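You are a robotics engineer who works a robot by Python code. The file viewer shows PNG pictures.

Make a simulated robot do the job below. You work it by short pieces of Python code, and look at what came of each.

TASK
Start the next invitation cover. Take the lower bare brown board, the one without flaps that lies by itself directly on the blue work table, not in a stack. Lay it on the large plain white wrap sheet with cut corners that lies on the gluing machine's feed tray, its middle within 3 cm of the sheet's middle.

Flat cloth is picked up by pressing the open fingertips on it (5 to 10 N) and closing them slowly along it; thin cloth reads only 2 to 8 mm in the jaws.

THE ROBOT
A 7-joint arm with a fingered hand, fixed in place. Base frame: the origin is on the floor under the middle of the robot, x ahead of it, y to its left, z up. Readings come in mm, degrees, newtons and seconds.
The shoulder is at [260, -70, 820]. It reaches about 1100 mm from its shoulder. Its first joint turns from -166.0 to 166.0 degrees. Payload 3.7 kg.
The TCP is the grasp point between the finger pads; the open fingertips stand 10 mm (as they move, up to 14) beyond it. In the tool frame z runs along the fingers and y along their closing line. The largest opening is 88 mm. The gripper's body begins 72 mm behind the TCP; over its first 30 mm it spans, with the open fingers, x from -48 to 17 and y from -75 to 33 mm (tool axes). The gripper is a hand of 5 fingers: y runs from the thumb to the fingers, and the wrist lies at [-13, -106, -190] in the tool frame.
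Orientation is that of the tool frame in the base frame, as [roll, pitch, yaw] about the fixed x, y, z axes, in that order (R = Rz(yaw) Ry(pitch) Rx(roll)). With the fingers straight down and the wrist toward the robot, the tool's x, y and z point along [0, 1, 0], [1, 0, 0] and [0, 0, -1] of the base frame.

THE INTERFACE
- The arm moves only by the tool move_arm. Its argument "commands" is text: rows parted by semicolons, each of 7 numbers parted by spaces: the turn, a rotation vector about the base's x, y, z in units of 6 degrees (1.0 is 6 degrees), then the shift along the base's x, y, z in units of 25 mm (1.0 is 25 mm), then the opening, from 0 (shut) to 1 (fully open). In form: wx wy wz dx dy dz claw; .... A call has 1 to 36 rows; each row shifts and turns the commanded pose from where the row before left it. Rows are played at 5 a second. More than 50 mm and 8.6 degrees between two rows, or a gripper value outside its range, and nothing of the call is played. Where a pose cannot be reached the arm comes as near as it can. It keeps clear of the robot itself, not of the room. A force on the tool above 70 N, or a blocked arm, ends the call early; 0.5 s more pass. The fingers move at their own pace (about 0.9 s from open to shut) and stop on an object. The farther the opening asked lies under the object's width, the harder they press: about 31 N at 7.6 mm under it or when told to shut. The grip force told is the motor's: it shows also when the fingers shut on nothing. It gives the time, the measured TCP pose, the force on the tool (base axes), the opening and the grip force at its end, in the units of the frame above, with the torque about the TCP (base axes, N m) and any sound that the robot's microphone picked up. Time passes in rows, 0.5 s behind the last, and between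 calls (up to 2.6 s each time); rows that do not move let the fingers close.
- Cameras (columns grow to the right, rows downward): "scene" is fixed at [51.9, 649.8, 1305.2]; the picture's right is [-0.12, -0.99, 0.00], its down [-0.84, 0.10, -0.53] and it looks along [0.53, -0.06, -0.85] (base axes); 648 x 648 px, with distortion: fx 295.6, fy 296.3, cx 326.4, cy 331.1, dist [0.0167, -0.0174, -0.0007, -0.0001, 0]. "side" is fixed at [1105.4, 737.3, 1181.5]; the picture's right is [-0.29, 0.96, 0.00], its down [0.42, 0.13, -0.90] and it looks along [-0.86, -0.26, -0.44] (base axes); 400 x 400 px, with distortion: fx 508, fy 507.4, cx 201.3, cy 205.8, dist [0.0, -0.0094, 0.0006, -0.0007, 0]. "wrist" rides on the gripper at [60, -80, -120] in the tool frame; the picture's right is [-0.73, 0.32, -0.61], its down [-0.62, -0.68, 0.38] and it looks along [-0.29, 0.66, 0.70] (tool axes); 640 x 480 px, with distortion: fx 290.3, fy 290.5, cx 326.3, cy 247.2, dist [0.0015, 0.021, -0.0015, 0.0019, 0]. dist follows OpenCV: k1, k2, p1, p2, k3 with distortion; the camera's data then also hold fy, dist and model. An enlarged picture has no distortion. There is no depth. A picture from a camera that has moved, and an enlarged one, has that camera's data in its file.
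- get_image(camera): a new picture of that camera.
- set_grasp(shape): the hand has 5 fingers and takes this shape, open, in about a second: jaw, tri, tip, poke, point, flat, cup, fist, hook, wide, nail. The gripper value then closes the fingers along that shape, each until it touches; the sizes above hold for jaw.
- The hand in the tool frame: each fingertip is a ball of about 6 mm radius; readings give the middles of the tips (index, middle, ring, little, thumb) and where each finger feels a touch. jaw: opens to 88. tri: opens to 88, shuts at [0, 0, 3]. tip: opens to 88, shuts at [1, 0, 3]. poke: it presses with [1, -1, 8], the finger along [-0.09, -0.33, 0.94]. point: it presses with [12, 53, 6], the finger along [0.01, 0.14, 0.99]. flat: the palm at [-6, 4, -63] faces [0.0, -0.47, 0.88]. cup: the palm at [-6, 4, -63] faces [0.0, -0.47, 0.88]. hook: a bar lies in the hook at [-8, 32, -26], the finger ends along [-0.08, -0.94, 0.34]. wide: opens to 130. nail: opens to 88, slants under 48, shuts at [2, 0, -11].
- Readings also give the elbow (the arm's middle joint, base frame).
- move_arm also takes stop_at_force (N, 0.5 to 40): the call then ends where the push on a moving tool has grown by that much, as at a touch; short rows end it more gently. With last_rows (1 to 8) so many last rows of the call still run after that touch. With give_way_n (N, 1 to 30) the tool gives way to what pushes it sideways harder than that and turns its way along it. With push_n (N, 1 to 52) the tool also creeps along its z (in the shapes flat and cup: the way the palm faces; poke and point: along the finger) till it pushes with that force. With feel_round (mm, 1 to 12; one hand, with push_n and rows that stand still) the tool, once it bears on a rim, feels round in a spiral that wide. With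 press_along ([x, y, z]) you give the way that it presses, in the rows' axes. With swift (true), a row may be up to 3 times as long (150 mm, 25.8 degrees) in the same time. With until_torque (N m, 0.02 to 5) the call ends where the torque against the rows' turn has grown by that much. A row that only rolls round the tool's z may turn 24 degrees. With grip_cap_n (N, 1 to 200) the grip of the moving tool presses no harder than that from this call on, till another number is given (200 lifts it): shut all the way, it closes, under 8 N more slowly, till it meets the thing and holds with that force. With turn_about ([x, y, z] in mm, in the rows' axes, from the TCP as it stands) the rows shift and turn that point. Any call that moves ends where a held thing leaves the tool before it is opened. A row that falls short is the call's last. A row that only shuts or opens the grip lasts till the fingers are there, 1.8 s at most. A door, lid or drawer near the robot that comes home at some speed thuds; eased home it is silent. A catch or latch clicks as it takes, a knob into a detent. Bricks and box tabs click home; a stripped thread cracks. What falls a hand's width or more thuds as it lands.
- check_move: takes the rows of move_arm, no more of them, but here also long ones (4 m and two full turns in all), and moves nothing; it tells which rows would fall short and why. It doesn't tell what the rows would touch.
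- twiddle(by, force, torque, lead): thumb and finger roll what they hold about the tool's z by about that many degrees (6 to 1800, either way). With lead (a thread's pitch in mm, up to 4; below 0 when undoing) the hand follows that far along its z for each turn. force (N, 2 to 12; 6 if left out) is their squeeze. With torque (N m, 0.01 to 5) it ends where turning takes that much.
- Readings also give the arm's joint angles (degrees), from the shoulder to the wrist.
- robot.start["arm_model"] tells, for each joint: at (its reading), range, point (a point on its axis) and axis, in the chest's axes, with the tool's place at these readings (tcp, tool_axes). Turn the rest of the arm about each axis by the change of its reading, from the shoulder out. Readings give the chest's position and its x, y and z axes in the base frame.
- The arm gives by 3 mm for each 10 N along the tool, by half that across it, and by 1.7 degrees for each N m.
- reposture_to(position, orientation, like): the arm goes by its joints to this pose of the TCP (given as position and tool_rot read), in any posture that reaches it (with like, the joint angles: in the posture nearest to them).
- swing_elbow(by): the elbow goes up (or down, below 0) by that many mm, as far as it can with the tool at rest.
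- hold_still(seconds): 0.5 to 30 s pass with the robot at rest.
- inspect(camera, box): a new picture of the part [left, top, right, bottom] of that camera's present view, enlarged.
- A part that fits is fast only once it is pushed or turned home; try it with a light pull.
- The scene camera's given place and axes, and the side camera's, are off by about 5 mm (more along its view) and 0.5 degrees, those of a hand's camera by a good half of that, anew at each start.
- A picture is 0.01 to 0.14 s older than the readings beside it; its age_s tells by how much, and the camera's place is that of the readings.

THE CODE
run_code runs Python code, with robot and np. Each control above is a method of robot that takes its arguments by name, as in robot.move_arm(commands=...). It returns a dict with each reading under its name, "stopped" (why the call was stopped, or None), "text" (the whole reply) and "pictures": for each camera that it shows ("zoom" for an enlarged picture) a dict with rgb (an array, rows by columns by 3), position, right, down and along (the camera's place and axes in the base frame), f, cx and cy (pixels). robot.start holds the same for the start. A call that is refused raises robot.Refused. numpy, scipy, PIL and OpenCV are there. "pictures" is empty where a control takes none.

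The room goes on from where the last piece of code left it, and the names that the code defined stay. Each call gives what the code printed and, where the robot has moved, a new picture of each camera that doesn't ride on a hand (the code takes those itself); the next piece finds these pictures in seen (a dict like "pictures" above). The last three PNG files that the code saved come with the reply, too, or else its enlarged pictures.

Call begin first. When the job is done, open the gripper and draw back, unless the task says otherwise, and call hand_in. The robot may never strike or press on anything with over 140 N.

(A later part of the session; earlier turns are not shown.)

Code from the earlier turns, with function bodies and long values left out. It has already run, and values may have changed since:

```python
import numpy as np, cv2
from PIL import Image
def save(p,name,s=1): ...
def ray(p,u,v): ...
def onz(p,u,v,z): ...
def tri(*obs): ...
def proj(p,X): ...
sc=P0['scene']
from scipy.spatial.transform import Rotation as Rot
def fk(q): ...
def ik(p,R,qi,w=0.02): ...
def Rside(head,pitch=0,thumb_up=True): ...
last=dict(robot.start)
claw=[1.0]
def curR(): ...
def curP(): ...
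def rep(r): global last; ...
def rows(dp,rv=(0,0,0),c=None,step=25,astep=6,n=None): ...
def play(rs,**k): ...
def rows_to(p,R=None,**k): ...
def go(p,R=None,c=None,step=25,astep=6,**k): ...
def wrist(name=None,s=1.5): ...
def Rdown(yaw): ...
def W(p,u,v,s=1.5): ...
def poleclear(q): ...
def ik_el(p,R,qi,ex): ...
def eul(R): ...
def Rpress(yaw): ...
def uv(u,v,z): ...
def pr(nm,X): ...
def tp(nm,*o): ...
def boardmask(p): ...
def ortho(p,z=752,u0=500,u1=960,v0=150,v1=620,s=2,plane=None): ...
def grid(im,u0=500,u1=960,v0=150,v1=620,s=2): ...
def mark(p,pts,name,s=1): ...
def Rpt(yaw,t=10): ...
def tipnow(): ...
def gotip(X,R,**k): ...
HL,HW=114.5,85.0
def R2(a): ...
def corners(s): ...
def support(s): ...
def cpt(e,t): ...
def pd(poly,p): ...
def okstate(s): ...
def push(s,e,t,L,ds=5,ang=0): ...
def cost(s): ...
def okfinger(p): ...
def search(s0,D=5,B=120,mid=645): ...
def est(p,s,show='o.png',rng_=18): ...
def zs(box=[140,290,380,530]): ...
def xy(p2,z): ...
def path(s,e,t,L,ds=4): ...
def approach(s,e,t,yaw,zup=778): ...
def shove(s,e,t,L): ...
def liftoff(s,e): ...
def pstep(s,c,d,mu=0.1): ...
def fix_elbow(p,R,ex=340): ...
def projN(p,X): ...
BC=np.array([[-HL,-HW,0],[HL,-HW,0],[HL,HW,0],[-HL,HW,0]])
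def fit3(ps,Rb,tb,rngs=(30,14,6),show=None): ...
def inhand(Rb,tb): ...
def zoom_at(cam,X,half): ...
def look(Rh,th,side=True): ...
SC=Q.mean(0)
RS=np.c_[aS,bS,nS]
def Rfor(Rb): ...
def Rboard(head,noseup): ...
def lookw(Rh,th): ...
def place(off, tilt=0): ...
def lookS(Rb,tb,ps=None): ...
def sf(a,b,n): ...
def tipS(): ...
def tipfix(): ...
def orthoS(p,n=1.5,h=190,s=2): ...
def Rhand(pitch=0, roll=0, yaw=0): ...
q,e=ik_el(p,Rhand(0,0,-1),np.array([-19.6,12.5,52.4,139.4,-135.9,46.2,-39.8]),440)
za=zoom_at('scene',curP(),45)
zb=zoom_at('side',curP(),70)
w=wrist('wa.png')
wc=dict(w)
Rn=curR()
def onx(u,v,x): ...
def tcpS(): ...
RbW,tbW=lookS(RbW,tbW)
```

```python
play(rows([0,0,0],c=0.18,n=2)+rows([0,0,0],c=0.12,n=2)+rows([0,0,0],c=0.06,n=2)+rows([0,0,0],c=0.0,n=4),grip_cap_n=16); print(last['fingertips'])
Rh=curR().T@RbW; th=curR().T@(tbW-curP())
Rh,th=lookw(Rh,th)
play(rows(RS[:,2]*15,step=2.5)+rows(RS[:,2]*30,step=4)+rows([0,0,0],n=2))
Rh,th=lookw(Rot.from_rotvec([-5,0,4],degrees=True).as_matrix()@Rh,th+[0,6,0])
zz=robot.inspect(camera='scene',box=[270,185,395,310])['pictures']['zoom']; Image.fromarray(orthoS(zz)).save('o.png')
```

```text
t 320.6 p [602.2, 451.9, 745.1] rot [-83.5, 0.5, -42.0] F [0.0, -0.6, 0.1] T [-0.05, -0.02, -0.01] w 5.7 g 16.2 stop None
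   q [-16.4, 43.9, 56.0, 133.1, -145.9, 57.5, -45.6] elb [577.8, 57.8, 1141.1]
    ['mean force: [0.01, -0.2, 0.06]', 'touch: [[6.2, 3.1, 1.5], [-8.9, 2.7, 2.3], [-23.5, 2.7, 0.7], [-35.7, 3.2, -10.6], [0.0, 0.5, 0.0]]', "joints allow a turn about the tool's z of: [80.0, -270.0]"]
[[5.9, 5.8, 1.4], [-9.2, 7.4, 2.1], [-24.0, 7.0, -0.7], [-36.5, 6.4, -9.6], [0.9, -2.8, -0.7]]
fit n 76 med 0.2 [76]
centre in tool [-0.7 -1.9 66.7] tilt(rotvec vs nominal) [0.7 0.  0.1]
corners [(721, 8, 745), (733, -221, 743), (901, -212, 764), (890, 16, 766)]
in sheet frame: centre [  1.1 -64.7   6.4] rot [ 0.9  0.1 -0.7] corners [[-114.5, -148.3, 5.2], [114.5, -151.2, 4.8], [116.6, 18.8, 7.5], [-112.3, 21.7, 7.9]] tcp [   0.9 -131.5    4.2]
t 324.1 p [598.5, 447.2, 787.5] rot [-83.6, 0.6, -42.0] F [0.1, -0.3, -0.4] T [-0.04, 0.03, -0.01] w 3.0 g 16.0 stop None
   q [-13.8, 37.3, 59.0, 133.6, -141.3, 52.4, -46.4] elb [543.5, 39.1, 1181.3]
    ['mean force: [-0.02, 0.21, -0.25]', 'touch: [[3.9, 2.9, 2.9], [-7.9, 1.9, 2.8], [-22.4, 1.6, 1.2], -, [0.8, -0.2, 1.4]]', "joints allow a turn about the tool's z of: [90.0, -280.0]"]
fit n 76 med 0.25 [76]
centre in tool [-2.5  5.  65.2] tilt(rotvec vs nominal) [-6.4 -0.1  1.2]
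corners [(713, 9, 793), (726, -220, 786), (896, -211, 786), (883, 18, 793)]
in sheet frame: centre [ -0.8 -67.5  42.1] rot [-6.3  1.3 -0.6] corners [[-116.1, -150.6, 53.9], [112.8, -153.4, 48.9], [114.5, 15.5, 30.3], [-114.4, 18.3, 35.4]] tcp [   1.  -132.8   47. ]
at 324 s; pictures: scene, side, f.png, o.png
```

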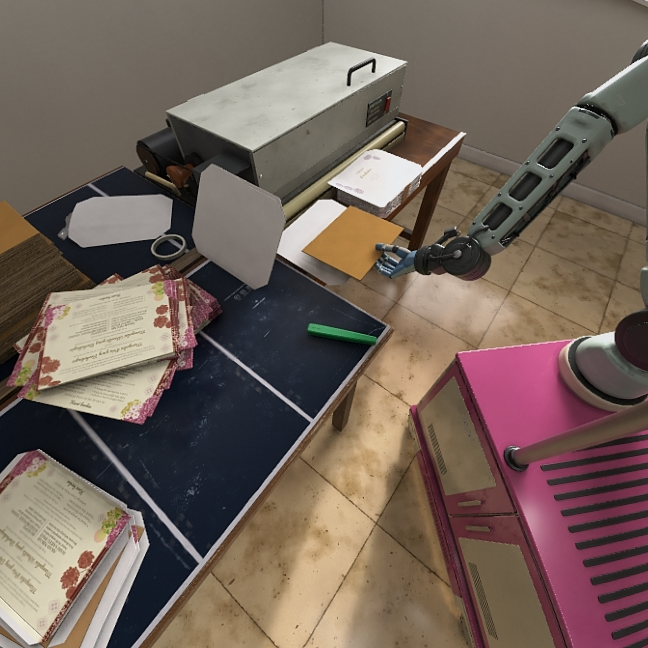

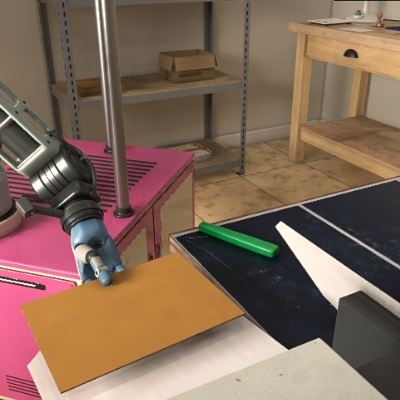

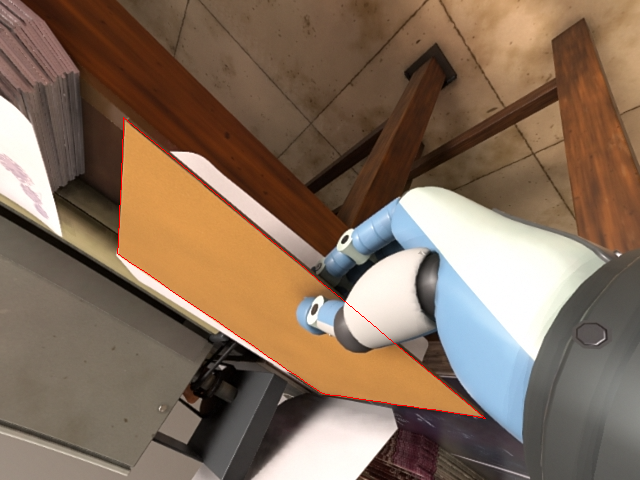

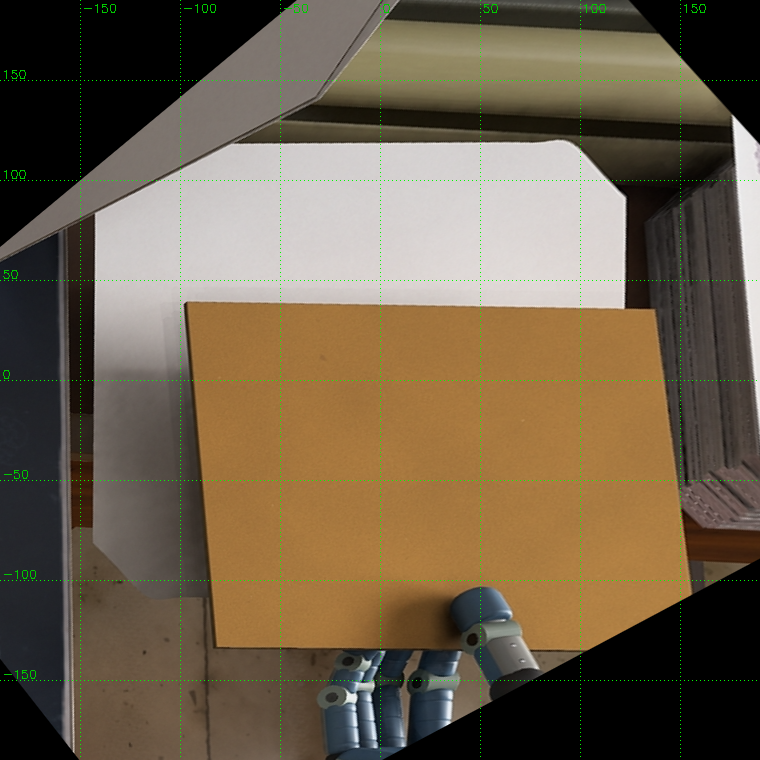

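```python
def place_far(a,b,n,beta):
    Rb=RS@Rot.from_euler('x',-beta,degrees=True).as_matrix(); tb=sf(a,b,n)-Rb@np.array([0,HW,0]); R=Rb@Rh.T
    return tb-R@th,R
play(rows(RS[:,2]*22,step=4))
p,R=place_far(-3.5,89,22,19); print(((p-SC)@RS).round(1))
go(p,R,step=4,astep=0.9)
Rh,th=lookw(Rh,th); print(last['fingertips'])
save(robot.inspect(camera='scene',box=[270,175,410,315])['pictures']['zoom'],'z.png')
```

```text
t 325.8 p [600.8, 447.0, 809.4] rot [-83.6, 0.6, -42.0] F [0.3, -0.5, -0.6] T [-0.02, 0.0, -0.03] w 2.2 g 16.1 stop None
   q [-12.4, 34.0, 60.3, 133.1, -138.9, 49.2, -47.2] elb [524.1, 25.2, 1196.1]
    ['touch: [[7.3, -0.1, 2.8], [-9.3, 1.7, 2.7], [-22.3, 0.1, 0.5], -, [1.8, -1.5, 0.8]]', "joints allow a turn about the tool's z of: [90.0, -280.0]"]
[ -1.1 -53.9  68.8]
t 330.0 p [647.1, 506.2, 817.3] rot [-96.2, -1.1, -41.1] F [1.2, -0.6, -0.9] T [-0.03, 0.03, 0.04] w 1.4 g 15.9 stop None
   q [-19.8, 32.6, 51.8, 116.8, -108.8, 32.2, -76.8] elb [509.4, 52.8, 1196.7]
    ['touch: [[7.0, 2.3, 3.0], [-8.2, 0.9, 2.5], [-22.3, -0.4, 0.4], -, [1.2, 0.1, 0.9]]', "joints allow a turn about the tool's z of: [110.0, -260.0]"]
fit n 76 med 0.18 [76]
centre in tool [-2.5  6.9 64.1] tilt(rotvec vs nominal) [-8.4 -0.5  3.3]
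corners [(789, 15, 829), (804, -214, 820), (968, -201, 778), (953, 27, 786)]
in sheet frame: centre [-4.   7.5 47.6] rot [-20.9   1.8   0.2] corners [[-117.7, -71.6, 81.6], [111.2, -72.1, 74.3], [109.6, 86.7, 13.6], [-119.3, 87.2, 20.9]] tcp [ -1.7 -53.6  68.2]
[[7.5, 4.7, 2.4], [-8.3, 6.6, 1.8], [-22.5, 3.8, 0.1], [-35.5, 4.2, -11.1], [0.7, -4.5, 1.2]]
at 330 s; pictures: scene, side, f.png, z.png
```

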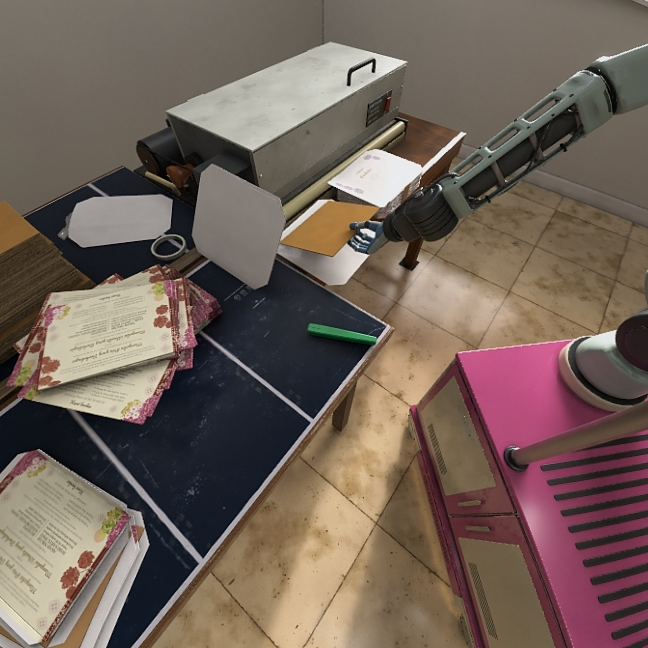

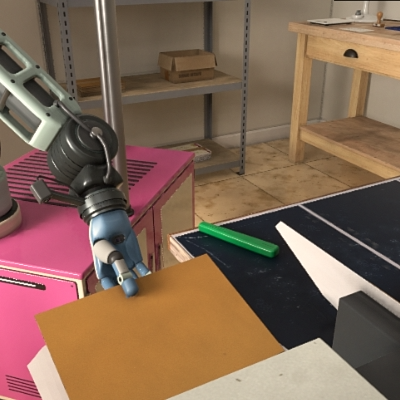

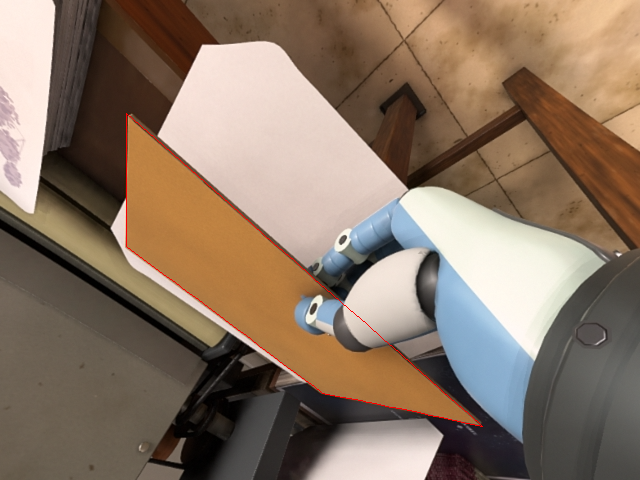

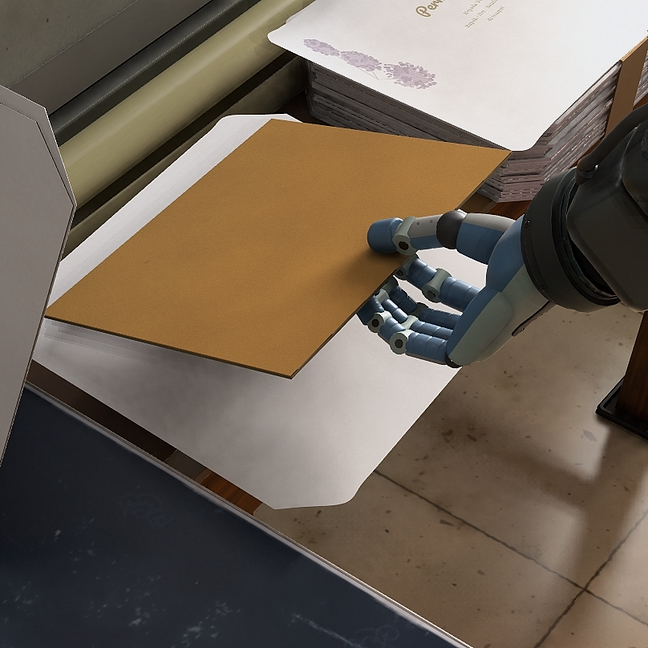

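```python
play(rows(RS@np.array([0,2,-4.]),rv=RS[:,1]*-1.7,n=4))
Rh,th=lookw(Rh,th)
far=(curP()+curR()@(th+Rh@np.array([0,HW,0]))-SC)@RS; print(far.round(1))
d=np.array([np.clip(-3.5-far[0],-3,3),np.clip(89-far[1],-3,3),1.0-far[2]]); print(d)
play(rows(RS@d,step=1.2)+rows([0,0,0],n=2),stop_at_force=3)
Rh,th=lookw(Rh,th)
save(robot.inspect(camera='scene',box=[270,175,410,315])['pictures']['zoom'],'z.png')
```

```text
t 331.6 p [647.0, 507.6, 814.4] rot [-96.2, -2.5, -41.4] F [-0.1, 0.2, -1.8] T [-0.03, 0.03, 0.0] w 1.4 g 16.0 stop None
   q [-20.9, 33.1, 51.1, 116.5, -108.8, 33.7, -77.2] elb [508.6, 59.0, 1195.6]
    ['touch: [[8.2, 1.9, 2.4], [-8.8, 0.7, 2.8], [-22.1, 0.2, 1.3], -, [0.9, -0.9, 0.0]]', "joints allow a turn about the tool's z of: [110.0, -260.0]"]
fit n 76 med 0.17 [76]
centre in tool [-2.4  6.9 65.5] tilt(rotvec vs nominal) [-8.2 -0.9  2.9]
corners [(791, 16, 823), (806, -213, 821), (971, -201, 778), (955, 27, 780)]
in sheet frame: centre [-4.3  9.6 44.3] rot [-20.7   0.1   0.3] corners [[-118.4, -70.5, 74.5], [110.6, -69.4, 74.1], [109.8, 89.6, 14.0], [-119.2, 88.6, 14.4]] tcp [ -2.7 -52.9  65.2]
[-4.7 89.1 14.2]
[  1.20319182  -0.07451844 -13.23164625]
t 334.8 p [649.3, 507.2, 803.0] rot [-96.1, -2.5, -41.5] F [0.3, 0.2, -0.9] T [0.01, 0.02, -0.01] w 1.5 g 15.9 stop None
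   q [-21.1, 34.5, 50.7, 116.8, -111.5, 34.3, -75.3] elb [517.0, 59.5, 1189.7]
    ['mean force: [-0.16, 0.26, -0.32]', 'touch: [[6.0, 1.6, 3.7], [-9.2, 0.8, 2.3], [-20.7, -0.2, 1.6], -, [0.2, -0.5, 0.9]]', "joints allow a turn about the tool's z of: [110.0, -260.0]"]
fit n 76 med 0.18 [76]
centre in tool [-2.6  5.2 65.5] tilt(rotvec vs nominal) [-5.9 -0.8  2.8]
corners [(791, 14, 809), (807, -214, 808), (973, -203, 772), (957, 25, 774)]
in sheet frame: centre [-2.4  9.9 34.6] rot [-18.2  -0.1   0.1] corners [[-116.7, -71.1, 61.0], [112.3, -70.6, 61.3], [112.0, 90.9, 8.2], [-117.0, 90.3, 7.8]] tcp [ -0.6 -52.9  53.8]
at 335 s; pictures: scene, side, f.png, z.png
```

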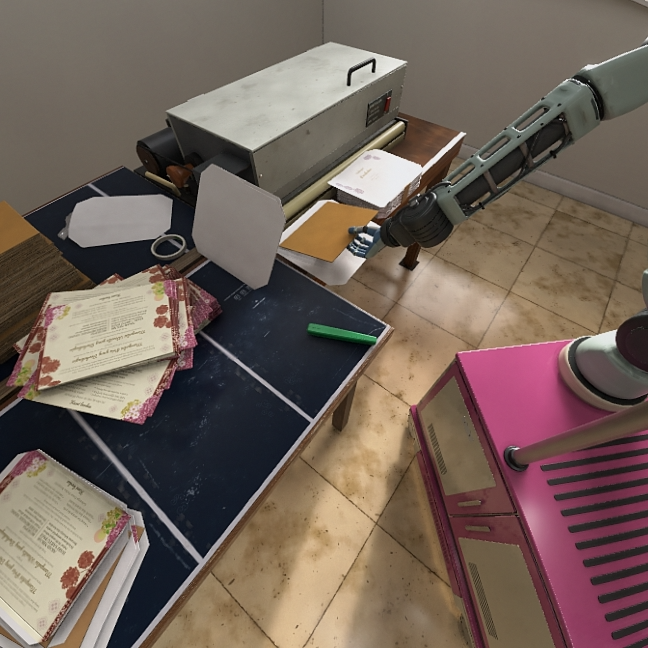

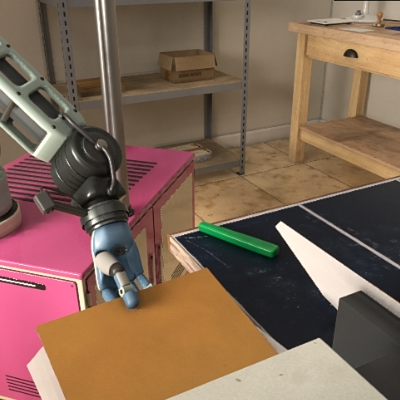

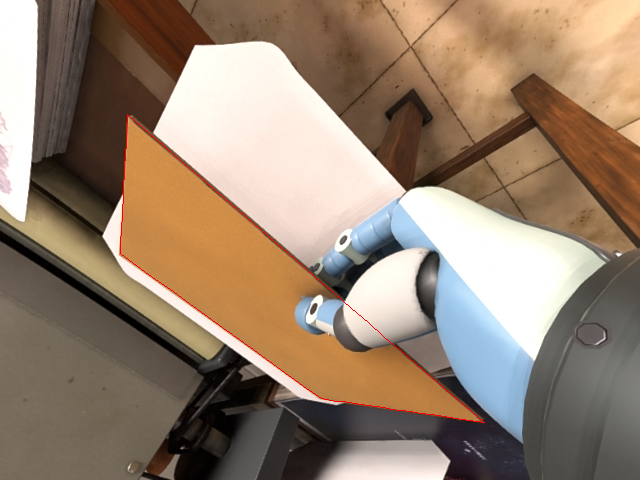

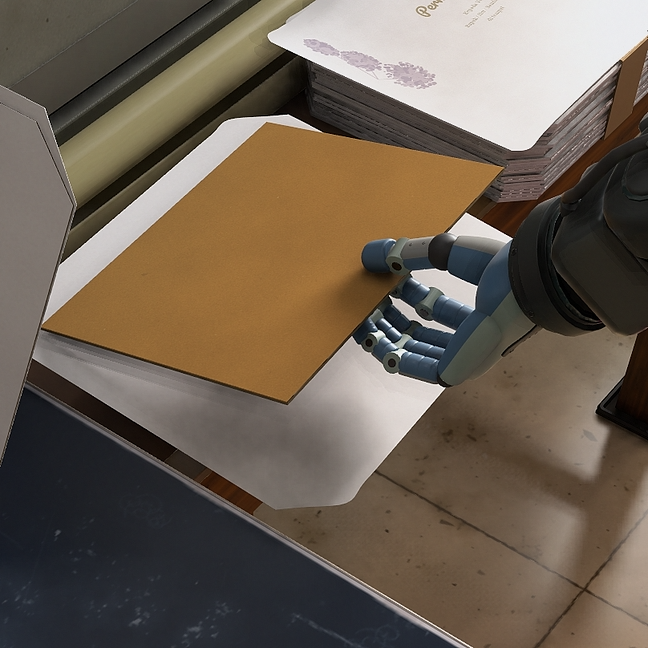

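```python
def ftool(c): return np.array([-3,6+44*c,3.])
def ftS(): 
    f=np.array(last['fingertips']); return ((curP()+f@curR().T-SC)@RS).round(1)
def scoop(f1,phi,roll,c1,n,**k):
    c0=claw[0]; R0=curR(); p0=curP(); f0=p0+R0@ftool(c0); R1=Rhand(phi,roll); rv=Rot.from_matrix(R1@R0.T).as_rotvec(); F1=sf(*f1) if f1 is not None else f0
    rs=[];pp=p0;cl=c0
    for i in range(1,n+1):
        t=i/n; c=c0+(c1-c0)*t; R=Rot.from_rotvec(rv*t).as_matrix()@R0; p=f0+(F1-f0)*t-R@ftool(c)
        if abs(c-cl)>=0.045 and abs(c1-c)>=0.04 or i==n: cl=c
        rs+=rows(p-pp,np.degrees(rv)/n,c=cl,n=1); pp=p
    return play(rs+rows([0,0,0],c=c1,n=2),**k)
print(ftS())
Rb0=curR()@Rh; tb0=curP()+curR()@th
scoop(None,20,2,0.0,8); print(ftS())
Rb0,tb0=lookS(Rb0,tb0)
scoop(None,24,0,0.2,8); print(ftS())
Rb0,tb0=lookS(Rb0,tb0); print(((tb0+BC@Rb0.T-SC)@RS).round(1))
save(robot.inspect(camera='scene',box=[270,175,410,315])['pictures']['zoom'],'z.png')
```

```text
[[  5.7 -51.4  49.1]
 [ -8.6 -52.6  46.5]
 [-23.6 -54.3  47.5]
 [-36.  -64.8  50.2]
 [ -0.1 -51.2  57.4]]
t 337.0 p [650.0, 508.8, 800.7] rot [-103.8, -1.7, -40.9] F [-0.1, 0.5, 0.2] T [0.01, -0.02, -0.02] w 2.2 g 15.6 stop None
   q [-21.2, 33.8, 50.5, 112.9, -90.5, 31.5, -94.7] elb [509.5, 61.5, 1192.3]
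    ['mean force: [0.02, -0.44, -0.16]', 'touch: [[6.1, 2.8, 3.3], [-8.7, 1.6, 1.6], [-22.6, 1.3, 0.1], -, [0.7, 1.1, 1.6]]', "joints allow a turn about the tool's z of: [120.0, -250.0]"]
[[  3.9 -51.5  45.4]
 [ -9.9 -51.   44.4]
 [-24.2 -53.8  45.6]
 [-36.5 -63.8  49.9]
 [ -0.1 -49.8  54. ]]
fit n 76 med 0.18 [76]
in sheet frame: centre [-4.6 12.8 35.5] rot [-15.6   4.    0. ]
t 339.2 p [652.5, 510.1, 810.3] rot [-107.7, 0.4, -41.3] F [0.0, -0.5, -0.6] T [0.01, -0.02, 0.0] w 17.0 g 0.1 stop None
   q [-18.7, 34.7, 53.8, 110.1, -78.8, 32.8, -105.7] elb [520.6, 55.4, 1189.7]
    ['mean force: [0.07, -0.08, -0.37]', "joints allow a turn about the tool's z of: [250.0, -170.0]"]
[[  4.9 -51.7  45.6]
 [ -9.5 -51.   45.4]
 [-23.4 -53.6  46.9]
 [-35.5 -65.1  49.3]
 [ -0.3 -39.5  73.4]]
fit n 73 med 0.18 [73]
in sheet frame: centre [-5.4 13.9 33.7] rot [-19.   -0.1   0.9]
[[-118.6  -68.2   61.5]
 [ 110.3  -64.7   61.3]
 [ 107.8   96.     5.9]
 [-121.1   92.5    6. ]]
at 339 s; pictures: scene, side, f.png, z.png
```

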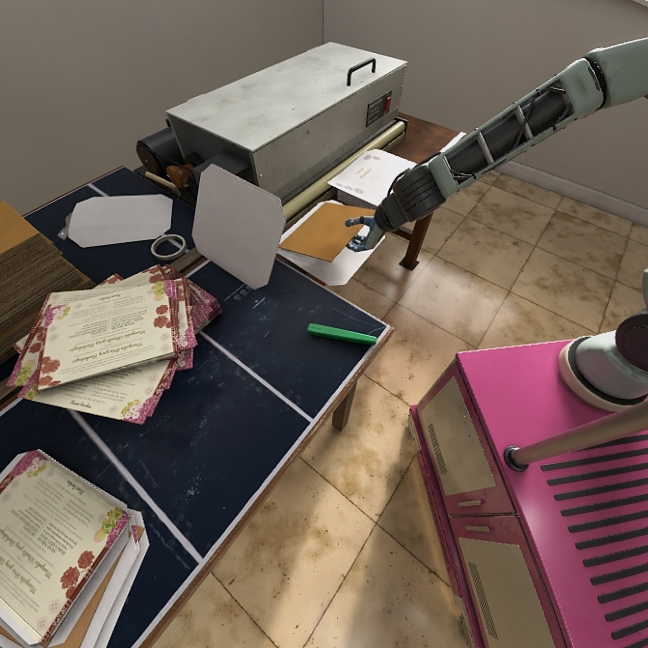

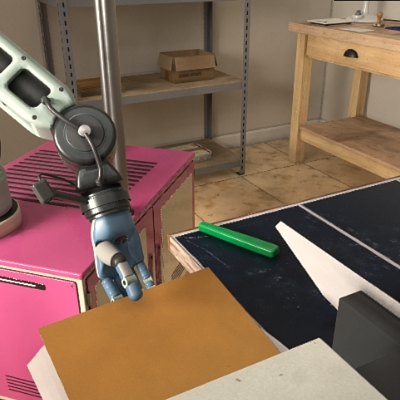

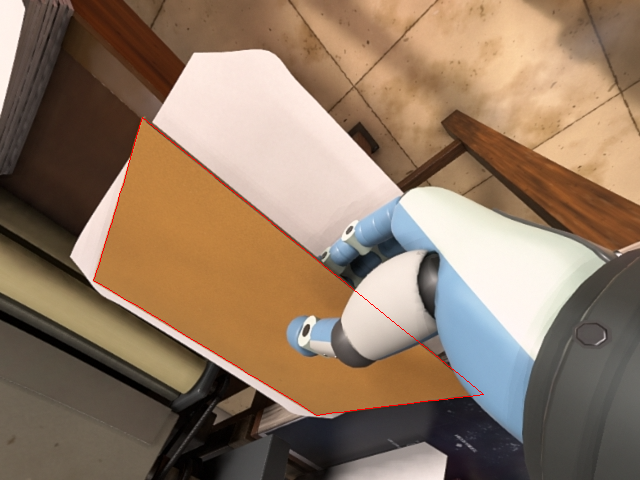

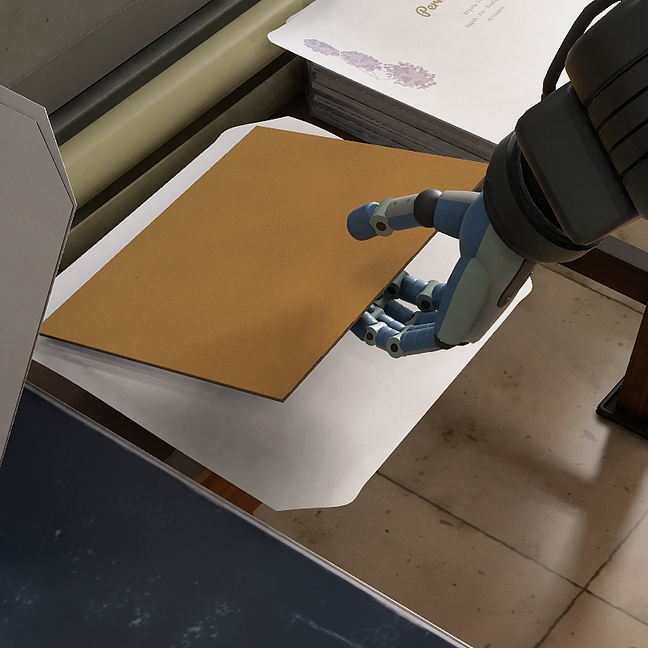

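```python
scoop((-3.5,-55,31),37,0,0.42,14,stop_at_force=3); print(ftS())
Rb0=RS@Rot.from_euler('x',-13,degrees=True).as_matrix(); tb0=sf(-5,94,6)-Rb0@np.array([0,HW,0])
Rb0,tb0=lookS(Rb0,tb0); print(((tb0+BC@Rb0.T-SC)@RS).round(1))
save(robot.inspect(camera='scene',box=[270,175,410,315])['pictures']['zoom'],'z.png')
```

```text
t 342.5 p [656.5, 515.2, 800.1] rot [-121.2, 0.5, -41.3] F [-0.9, 0.1, -0.3] T [-0.01, 0.0, 0.03] w 36.2 g 0.0 stop None
   q [-17.1, 41.6, 60.4, 101.1, -60.3, 47.3, -125.5] elb [560.9, 57.6, 1155.7]
    ['mean force: [-0.38, -0.29, -0.59]', "joints allow a turn about the tool's z of: [240.0, -170.0]"]
[[  4.6 -54.7  26.8]
 [ -9.6 -55.7  28. ]
 [-23.6 -57.6  29.6]
 [-37.1 -67.5  35.1]
 [ -0.8 -25.9  68.6]]
fit n 71 med 0.13 [71]
in sheet frame: centre [-4.9 18.2 25. ] rot [-13.5  -0.3   0.2]
[[-119.2  -64.9   44.2]
 [ 109.8  -64.1   45.4]
 [ 109.5  101.2    5.9]
 [-119.5  100.4    4.6]]
at 343 s; pictures: scene, side, f.png, z.png
```

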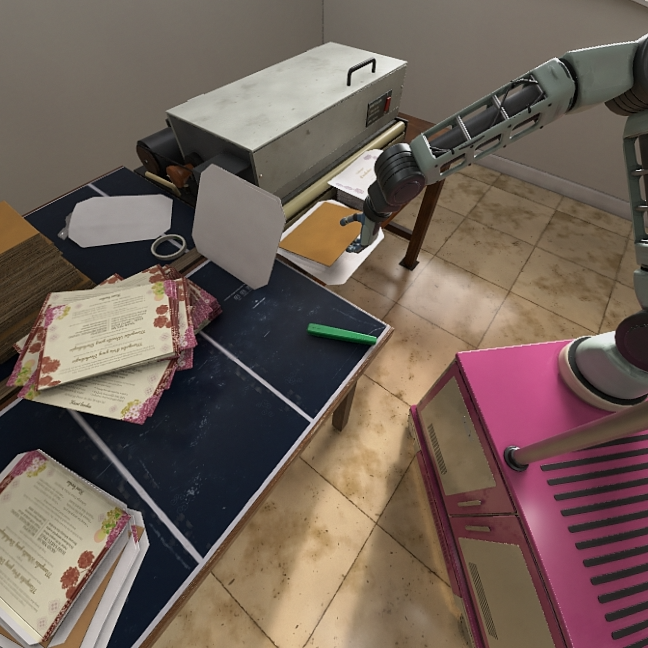

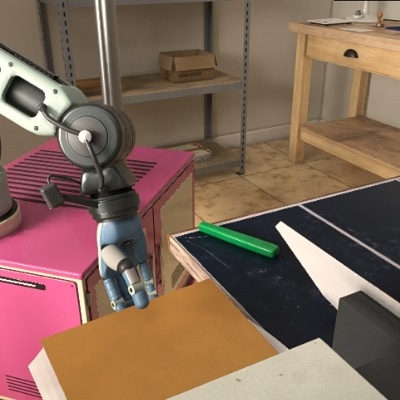

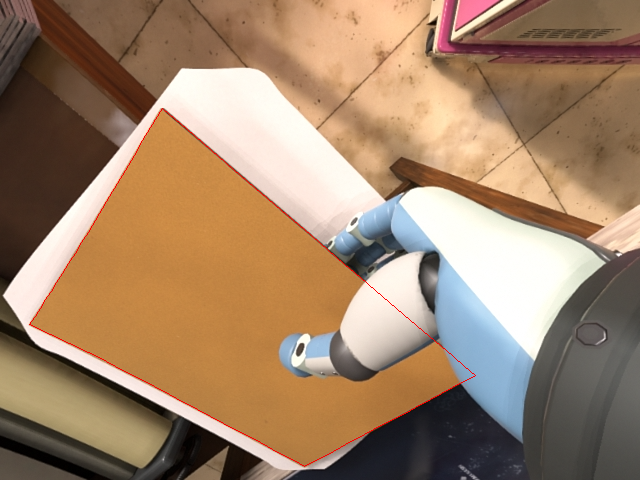

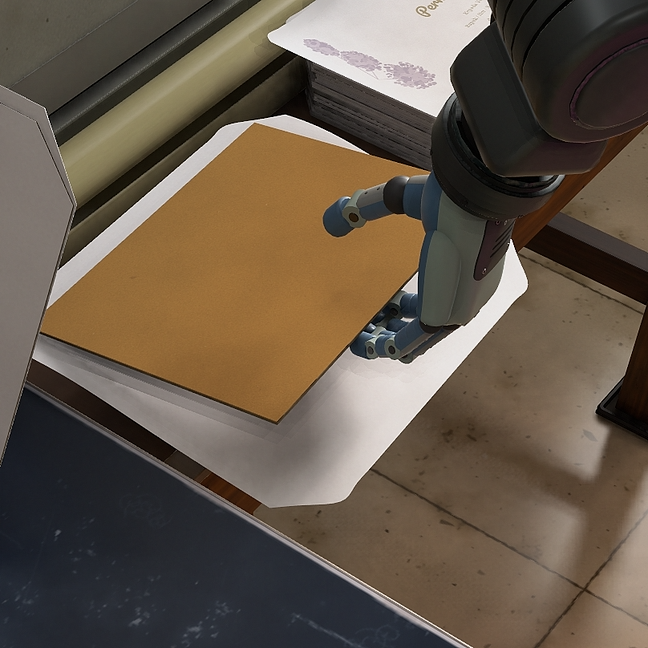

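```python
scoop((-3.5,-65,16),47,0,0.58,14,stop_at_force=2); print(ftS())
Rb0=RS@Rot.from_euler('x',-8,degrees=True).as_matrix(); tb0=sf(-5,97,6)-Rb0@np.array([0,HW,0])
Rb0,tb0=lookS(Rb0,tb0); print(((tb0+BC@Rb0.T-SC)@RS).round(1))
zz=robot.inspect(camera='scene',box=[270,185,395,310])['pictures']['zoom']; save(zz,'z.png'); Image.fromarray(orthoS(zz)).save('o.png')
```

```text
t 346.5 p [656.5, 515.9, 791.0] rot [-130.6, 0.4, -41.3] F [-0.8, 0.2, -0.4] T [-0.02, -0.02, 0.01] w 50.5 g 0.1 stop None
   q [-18.2, 45.6, 62.0, 95.0, -52.9, 57.7, -132.9] elb [577.6, 71.9, 1133.5]
    ['mean force: [0.15, -0.09, -0.31]', "joints allow a turn about the tool's z of: [360.0, -170.0]"]
[[  4.5 -63.9  17.4]
 [ -9.8 -63.4  17.3]
 [-23.2 -65.6  18.3]
 [-36.1 -75.1  25.4]
 [ -1.7 -18.8  60.5]]
fit n 55 med 0.14 [55]
in sheet frame: centre [-4.8 18.8 17.3] rot [-8.4 -0.7  0.3]
[[-119.   -65.9   28.3]
 [ 110.   -64.6   31.1]
 [ 109.3  103.5    6.3]
 [-119.6  102.3    3.4]]
at 347 s; pictures: scene, side, f.png, z.png, o.png
```

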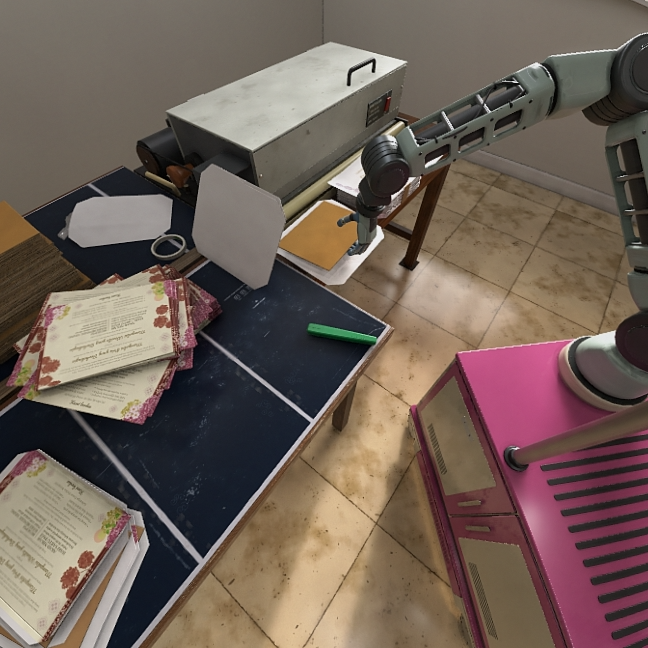

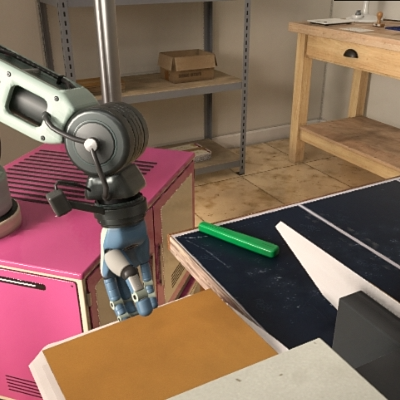

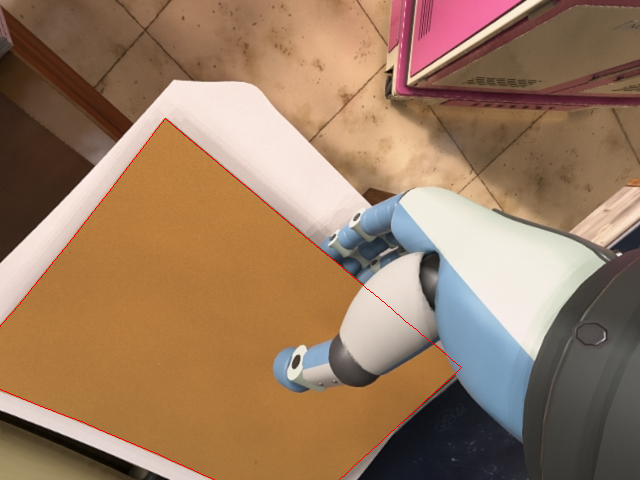

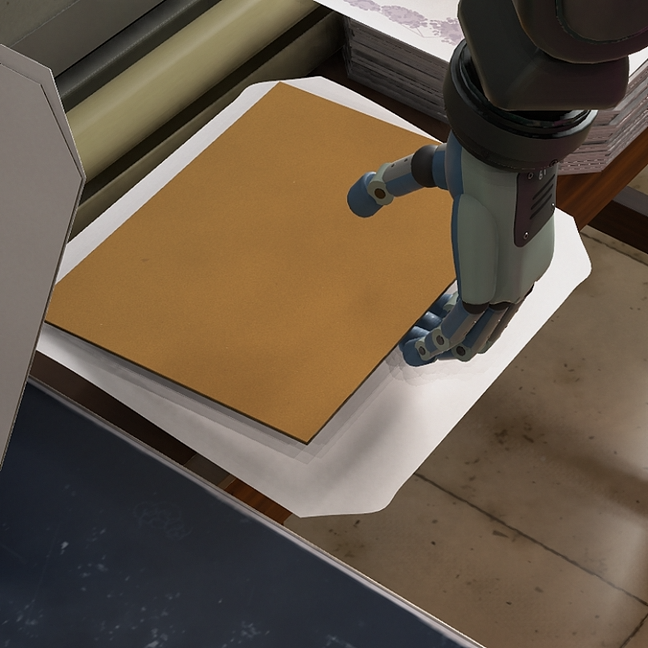

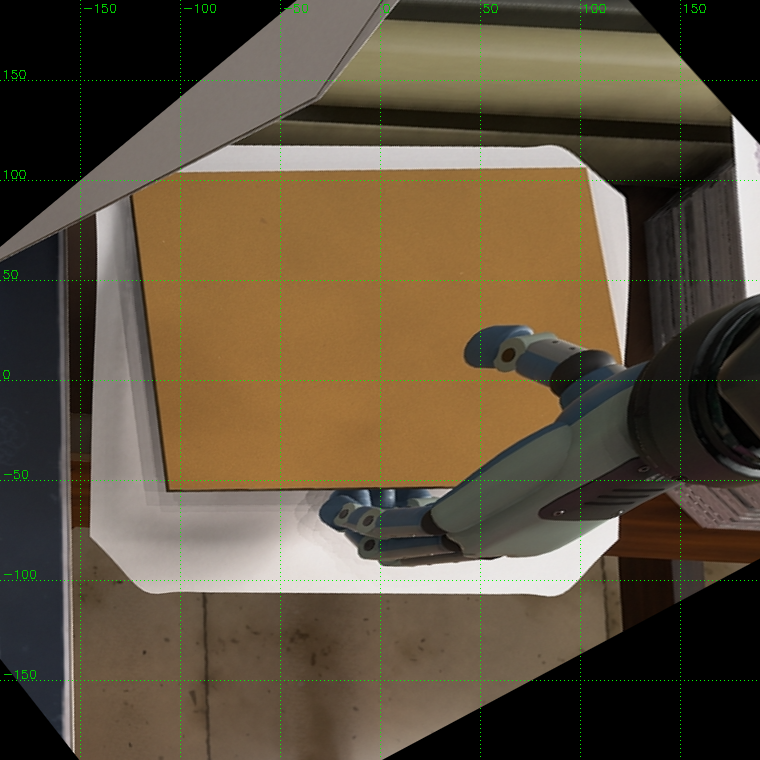

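```python
play(rows(RS@np.array([0,0.5,-4.5]),step=1)+rows([0,0,0],n=1),stop_at_force=1.5); print(ftS())
play(rows(RS@np.array([0,-12,0.5]),step=1.5)+rows(RS@np.array([0,-18,10]),step=4)); print(ftS())
play(rows(RS@np.array([0,-40,90]),step=10))
Rb0,tb0=lookS(RS,sf(-5,18,5))
zz=robot.inspect(camera='scene',box=[270,185,395,310])['pictures']['zoom']; save(zz,'z.png'); wF=wrist()
Image.fromarray(np.hstack([orthoS(zz,n=3),orthoS(wF,n=3)])).save('o.png')
```

```text
t 347.9 p [655.8, 516.4, 786.8] rot [-130.6, 0.4, -41.3] F [0.1, 0.1, -0.8] T [-0.01, 0.01, 0.01] w 50.5 g 0.0 stop None
   q [-18.4, 45.8, 61.7, 95.1, -53.2, 57.3, -132.7] elb [578.9, 78.0, 1132.0]
    ["joints allow a turn about the tool's z of: [360.0, -170.0]"]
[[  3.6 -64.4  13.2]
 [-10.7 -63.9  13.1]
 [-24.1 -66.2  14.2]
 [-37.  -75.6  21.2]
 [ -2.5 -19.3  56.3]]
t 351.3 p [635.0, 492.4, 795.3] rot [-130.6, 0.5, -41.2] F [-0.4, 0.2, 0.2] T [-0.02, -0.02, -0.03] w 50.7 g 0.1 stop None
   q [-15.5, 43.0, 64.0, 100.5, -52.8, 56.0, -130.5] elb [570.3, 55.1, 1148.9]
    ["joints allow a turn about the tool's z of: [360.0, -170.0]"]
[[   3.8  -95.1   25.1]
 [ -11.   -95.1   25.3]
 [ -23.9  -96.8   26.1]
 [ -36.8 -106.3   33.2]
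 [  -2.3  -49.9   68.2]]
t 353.7 p [604.5, 454.1, 878.6] rot [-130.6, 0.5, -41.2] F [0.3, -0.2, 1.2] T [-0.03, 0.03, 0.0] w 50.7 g 0.1 stop None
   q [-7.6, 34.4, 72.6, 103.1, -44.3, 60.2, -134.1] elb [525.1, 5.4, 1196.8]
    ["joints allow a turn about the tool's z of: [360.0, -90.0]"]
fit n 71 med 0.24 [71]
in sheet frame: centre [-4.  21.7  6.9] rot [ 0.6 -0.8  0.1]
at 354 s; pictures: scene, side, f.png, z.png, o.png
```

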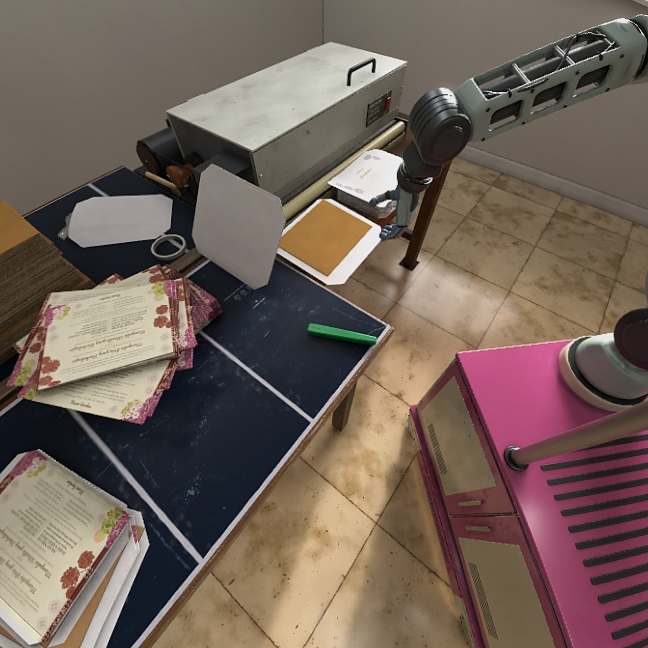

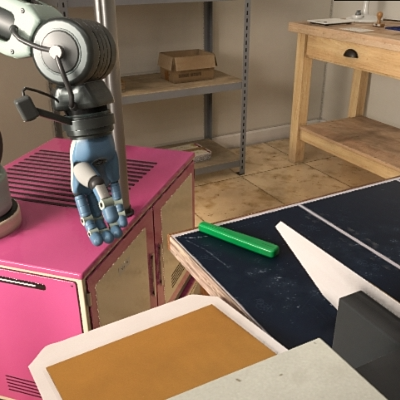

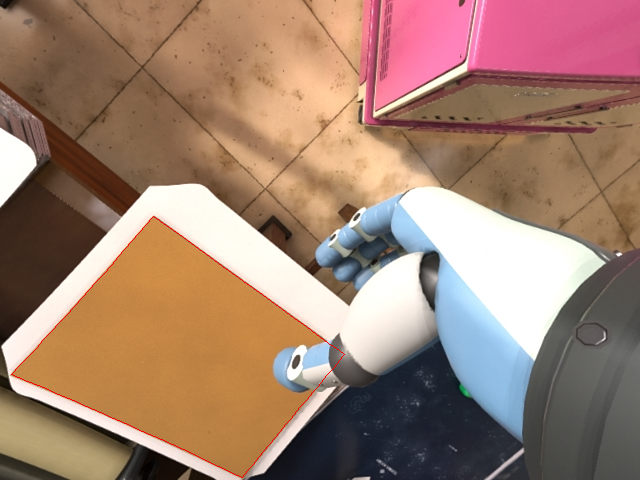

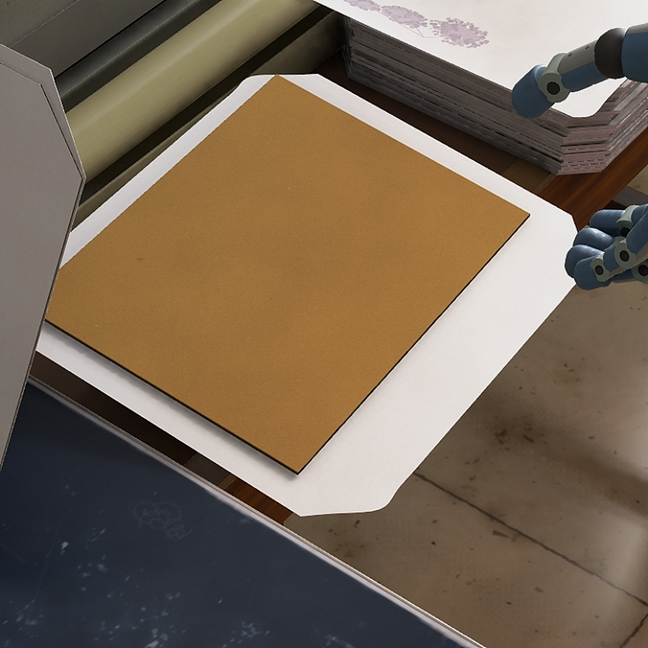

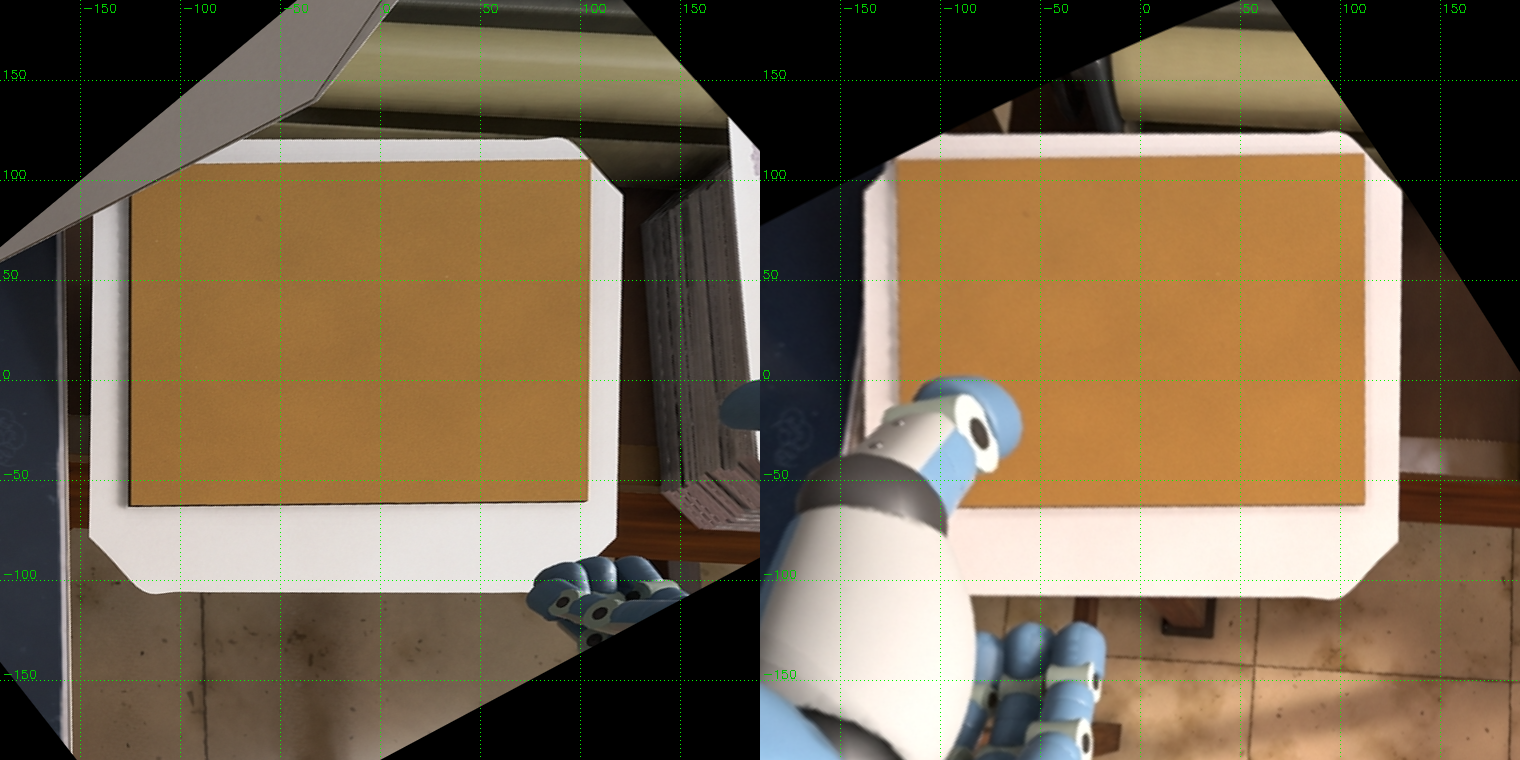

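```python
go([540,350,960],Rhand(35),c=1.0,step=15,astep=3)
rep(robot.hold_still(seconds=6))
zF=robot.inspect(camera='scene',box=[270,185,395,310])['pictures']['zoom']
im=orthoS(zF,n=3.5); Image.fromarray(im).save('o.png')
raw=cv2.cvtColor(im,cv2.COLOR_RGB2HSV); bm=(raw[...,0]>=12)&(raw[...,0]<=23)&(raw[...,1]>135)&(raw[...,2]>115); wm=(raw[...,1]<40)&(raw[...,2]>170)
def ext(v): i=np.where(v)[0]; return i.min(),i.max()
col=430; row=330
b0,b1=ext(bm[120:640,col]); s0_,s1_=ext(wm[120:640,col]); a0,a1=ext(bm[row,70:640]); t0,t1=ext(wm[row,70:640])
print('offset across',((s0_+s1_)-(b0+b1))/4,'mm; along',((a0+a1)-(t0+t1))/4,'mm; sizes',(b1-b0)/2,(a1-a0)/2,(s1_-s0_)/2,(t1-t0)/2)
now=robot.get_image(camera='scene')['pictures']['scene']
d=np.abs(cv2.GaussianBlur(now['rgb'],(3,3),0).astype(int)-cv2.GaussianBlur(sc['rgb'],(3,3),0).astype(int)).max(2)
Image.fromarray(np.hstack([now['rgb'],np.repeat(np.clip(d*3,0,255).astype(np.uint8)[...,None],3,2)])).save('cmp.png')
```

```text
t 356.9 p [540.8, 349.6, 960.4] rot [-118.8, 0.1, -41.2] F [0.3, 0.5, -0.5] T [0.01, 0.0, 0.0] w 86.9 g 0.0 stop None
   q [33.9, 21.8, 110.7, 120.7, -40.7, 50.7, -132.6] elb [416.7, -127.1, 1258.5]
    ["joints allow a turn about the tool's z of: [140.0, -150.0]"]
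t 362.9 p [540.8, 349.5, 960.5] rot [-118.8, 0.1, -41.2] F [0.1, 0.3, -0.1] T [-0.03, -0.02, 0.0] w 86.9 g 0.1 stop None
   q [33.9, 21.8, 110.7, 120.7, -40.7, 50.7, -132.6] elb [416.7, -127.1, 1258.5]
    ['mean force: [0.06, 0.07, -0.06]']
offset across 17.25 mm; along 2.0 mm; sizes 168.5 227.0 226.0 263.0
at 363 s; pictures: scene, side, o.png, cmp.png
```

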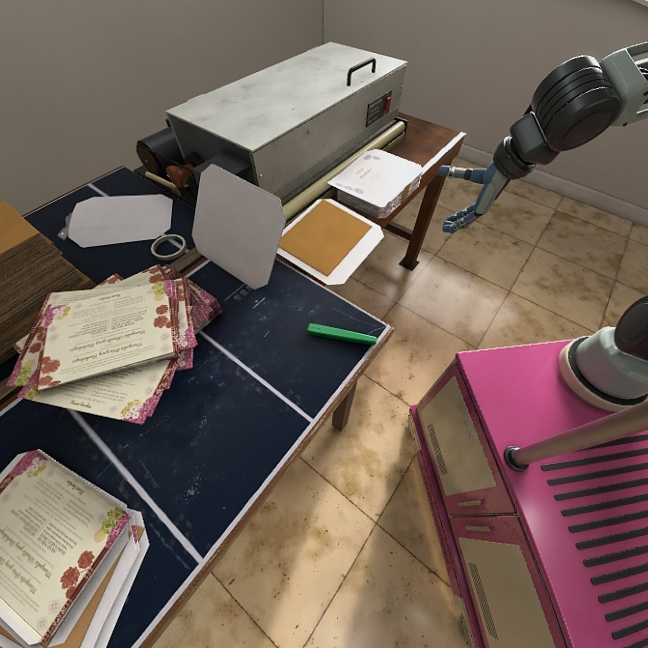

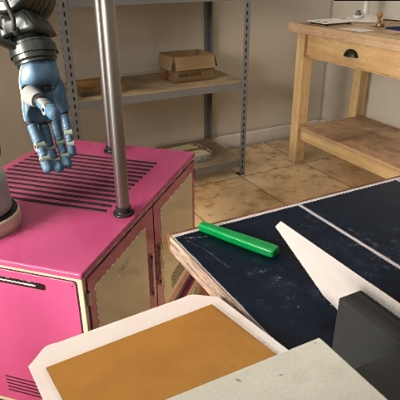

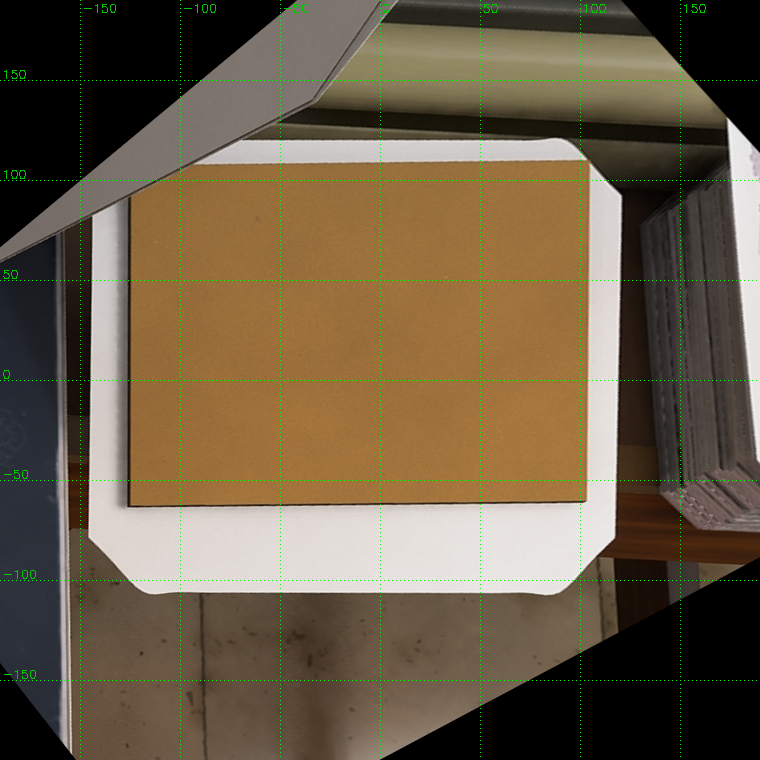

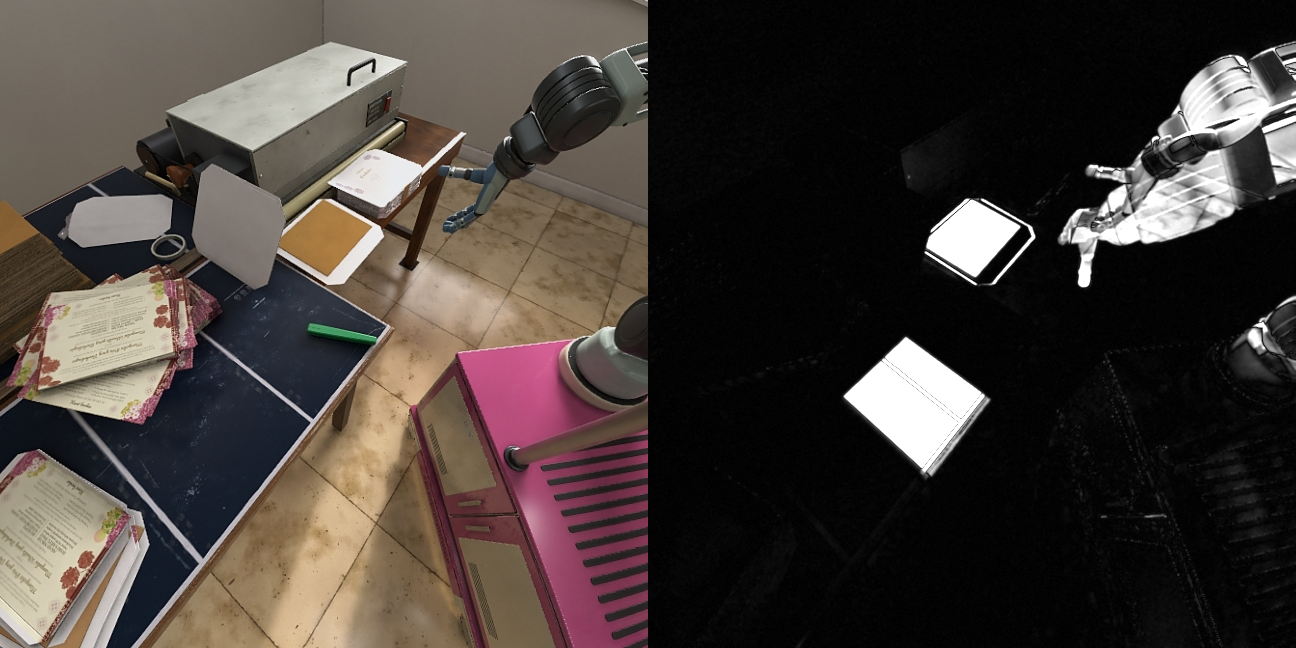

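Request:
hand_in()

```text
Handed in.
```

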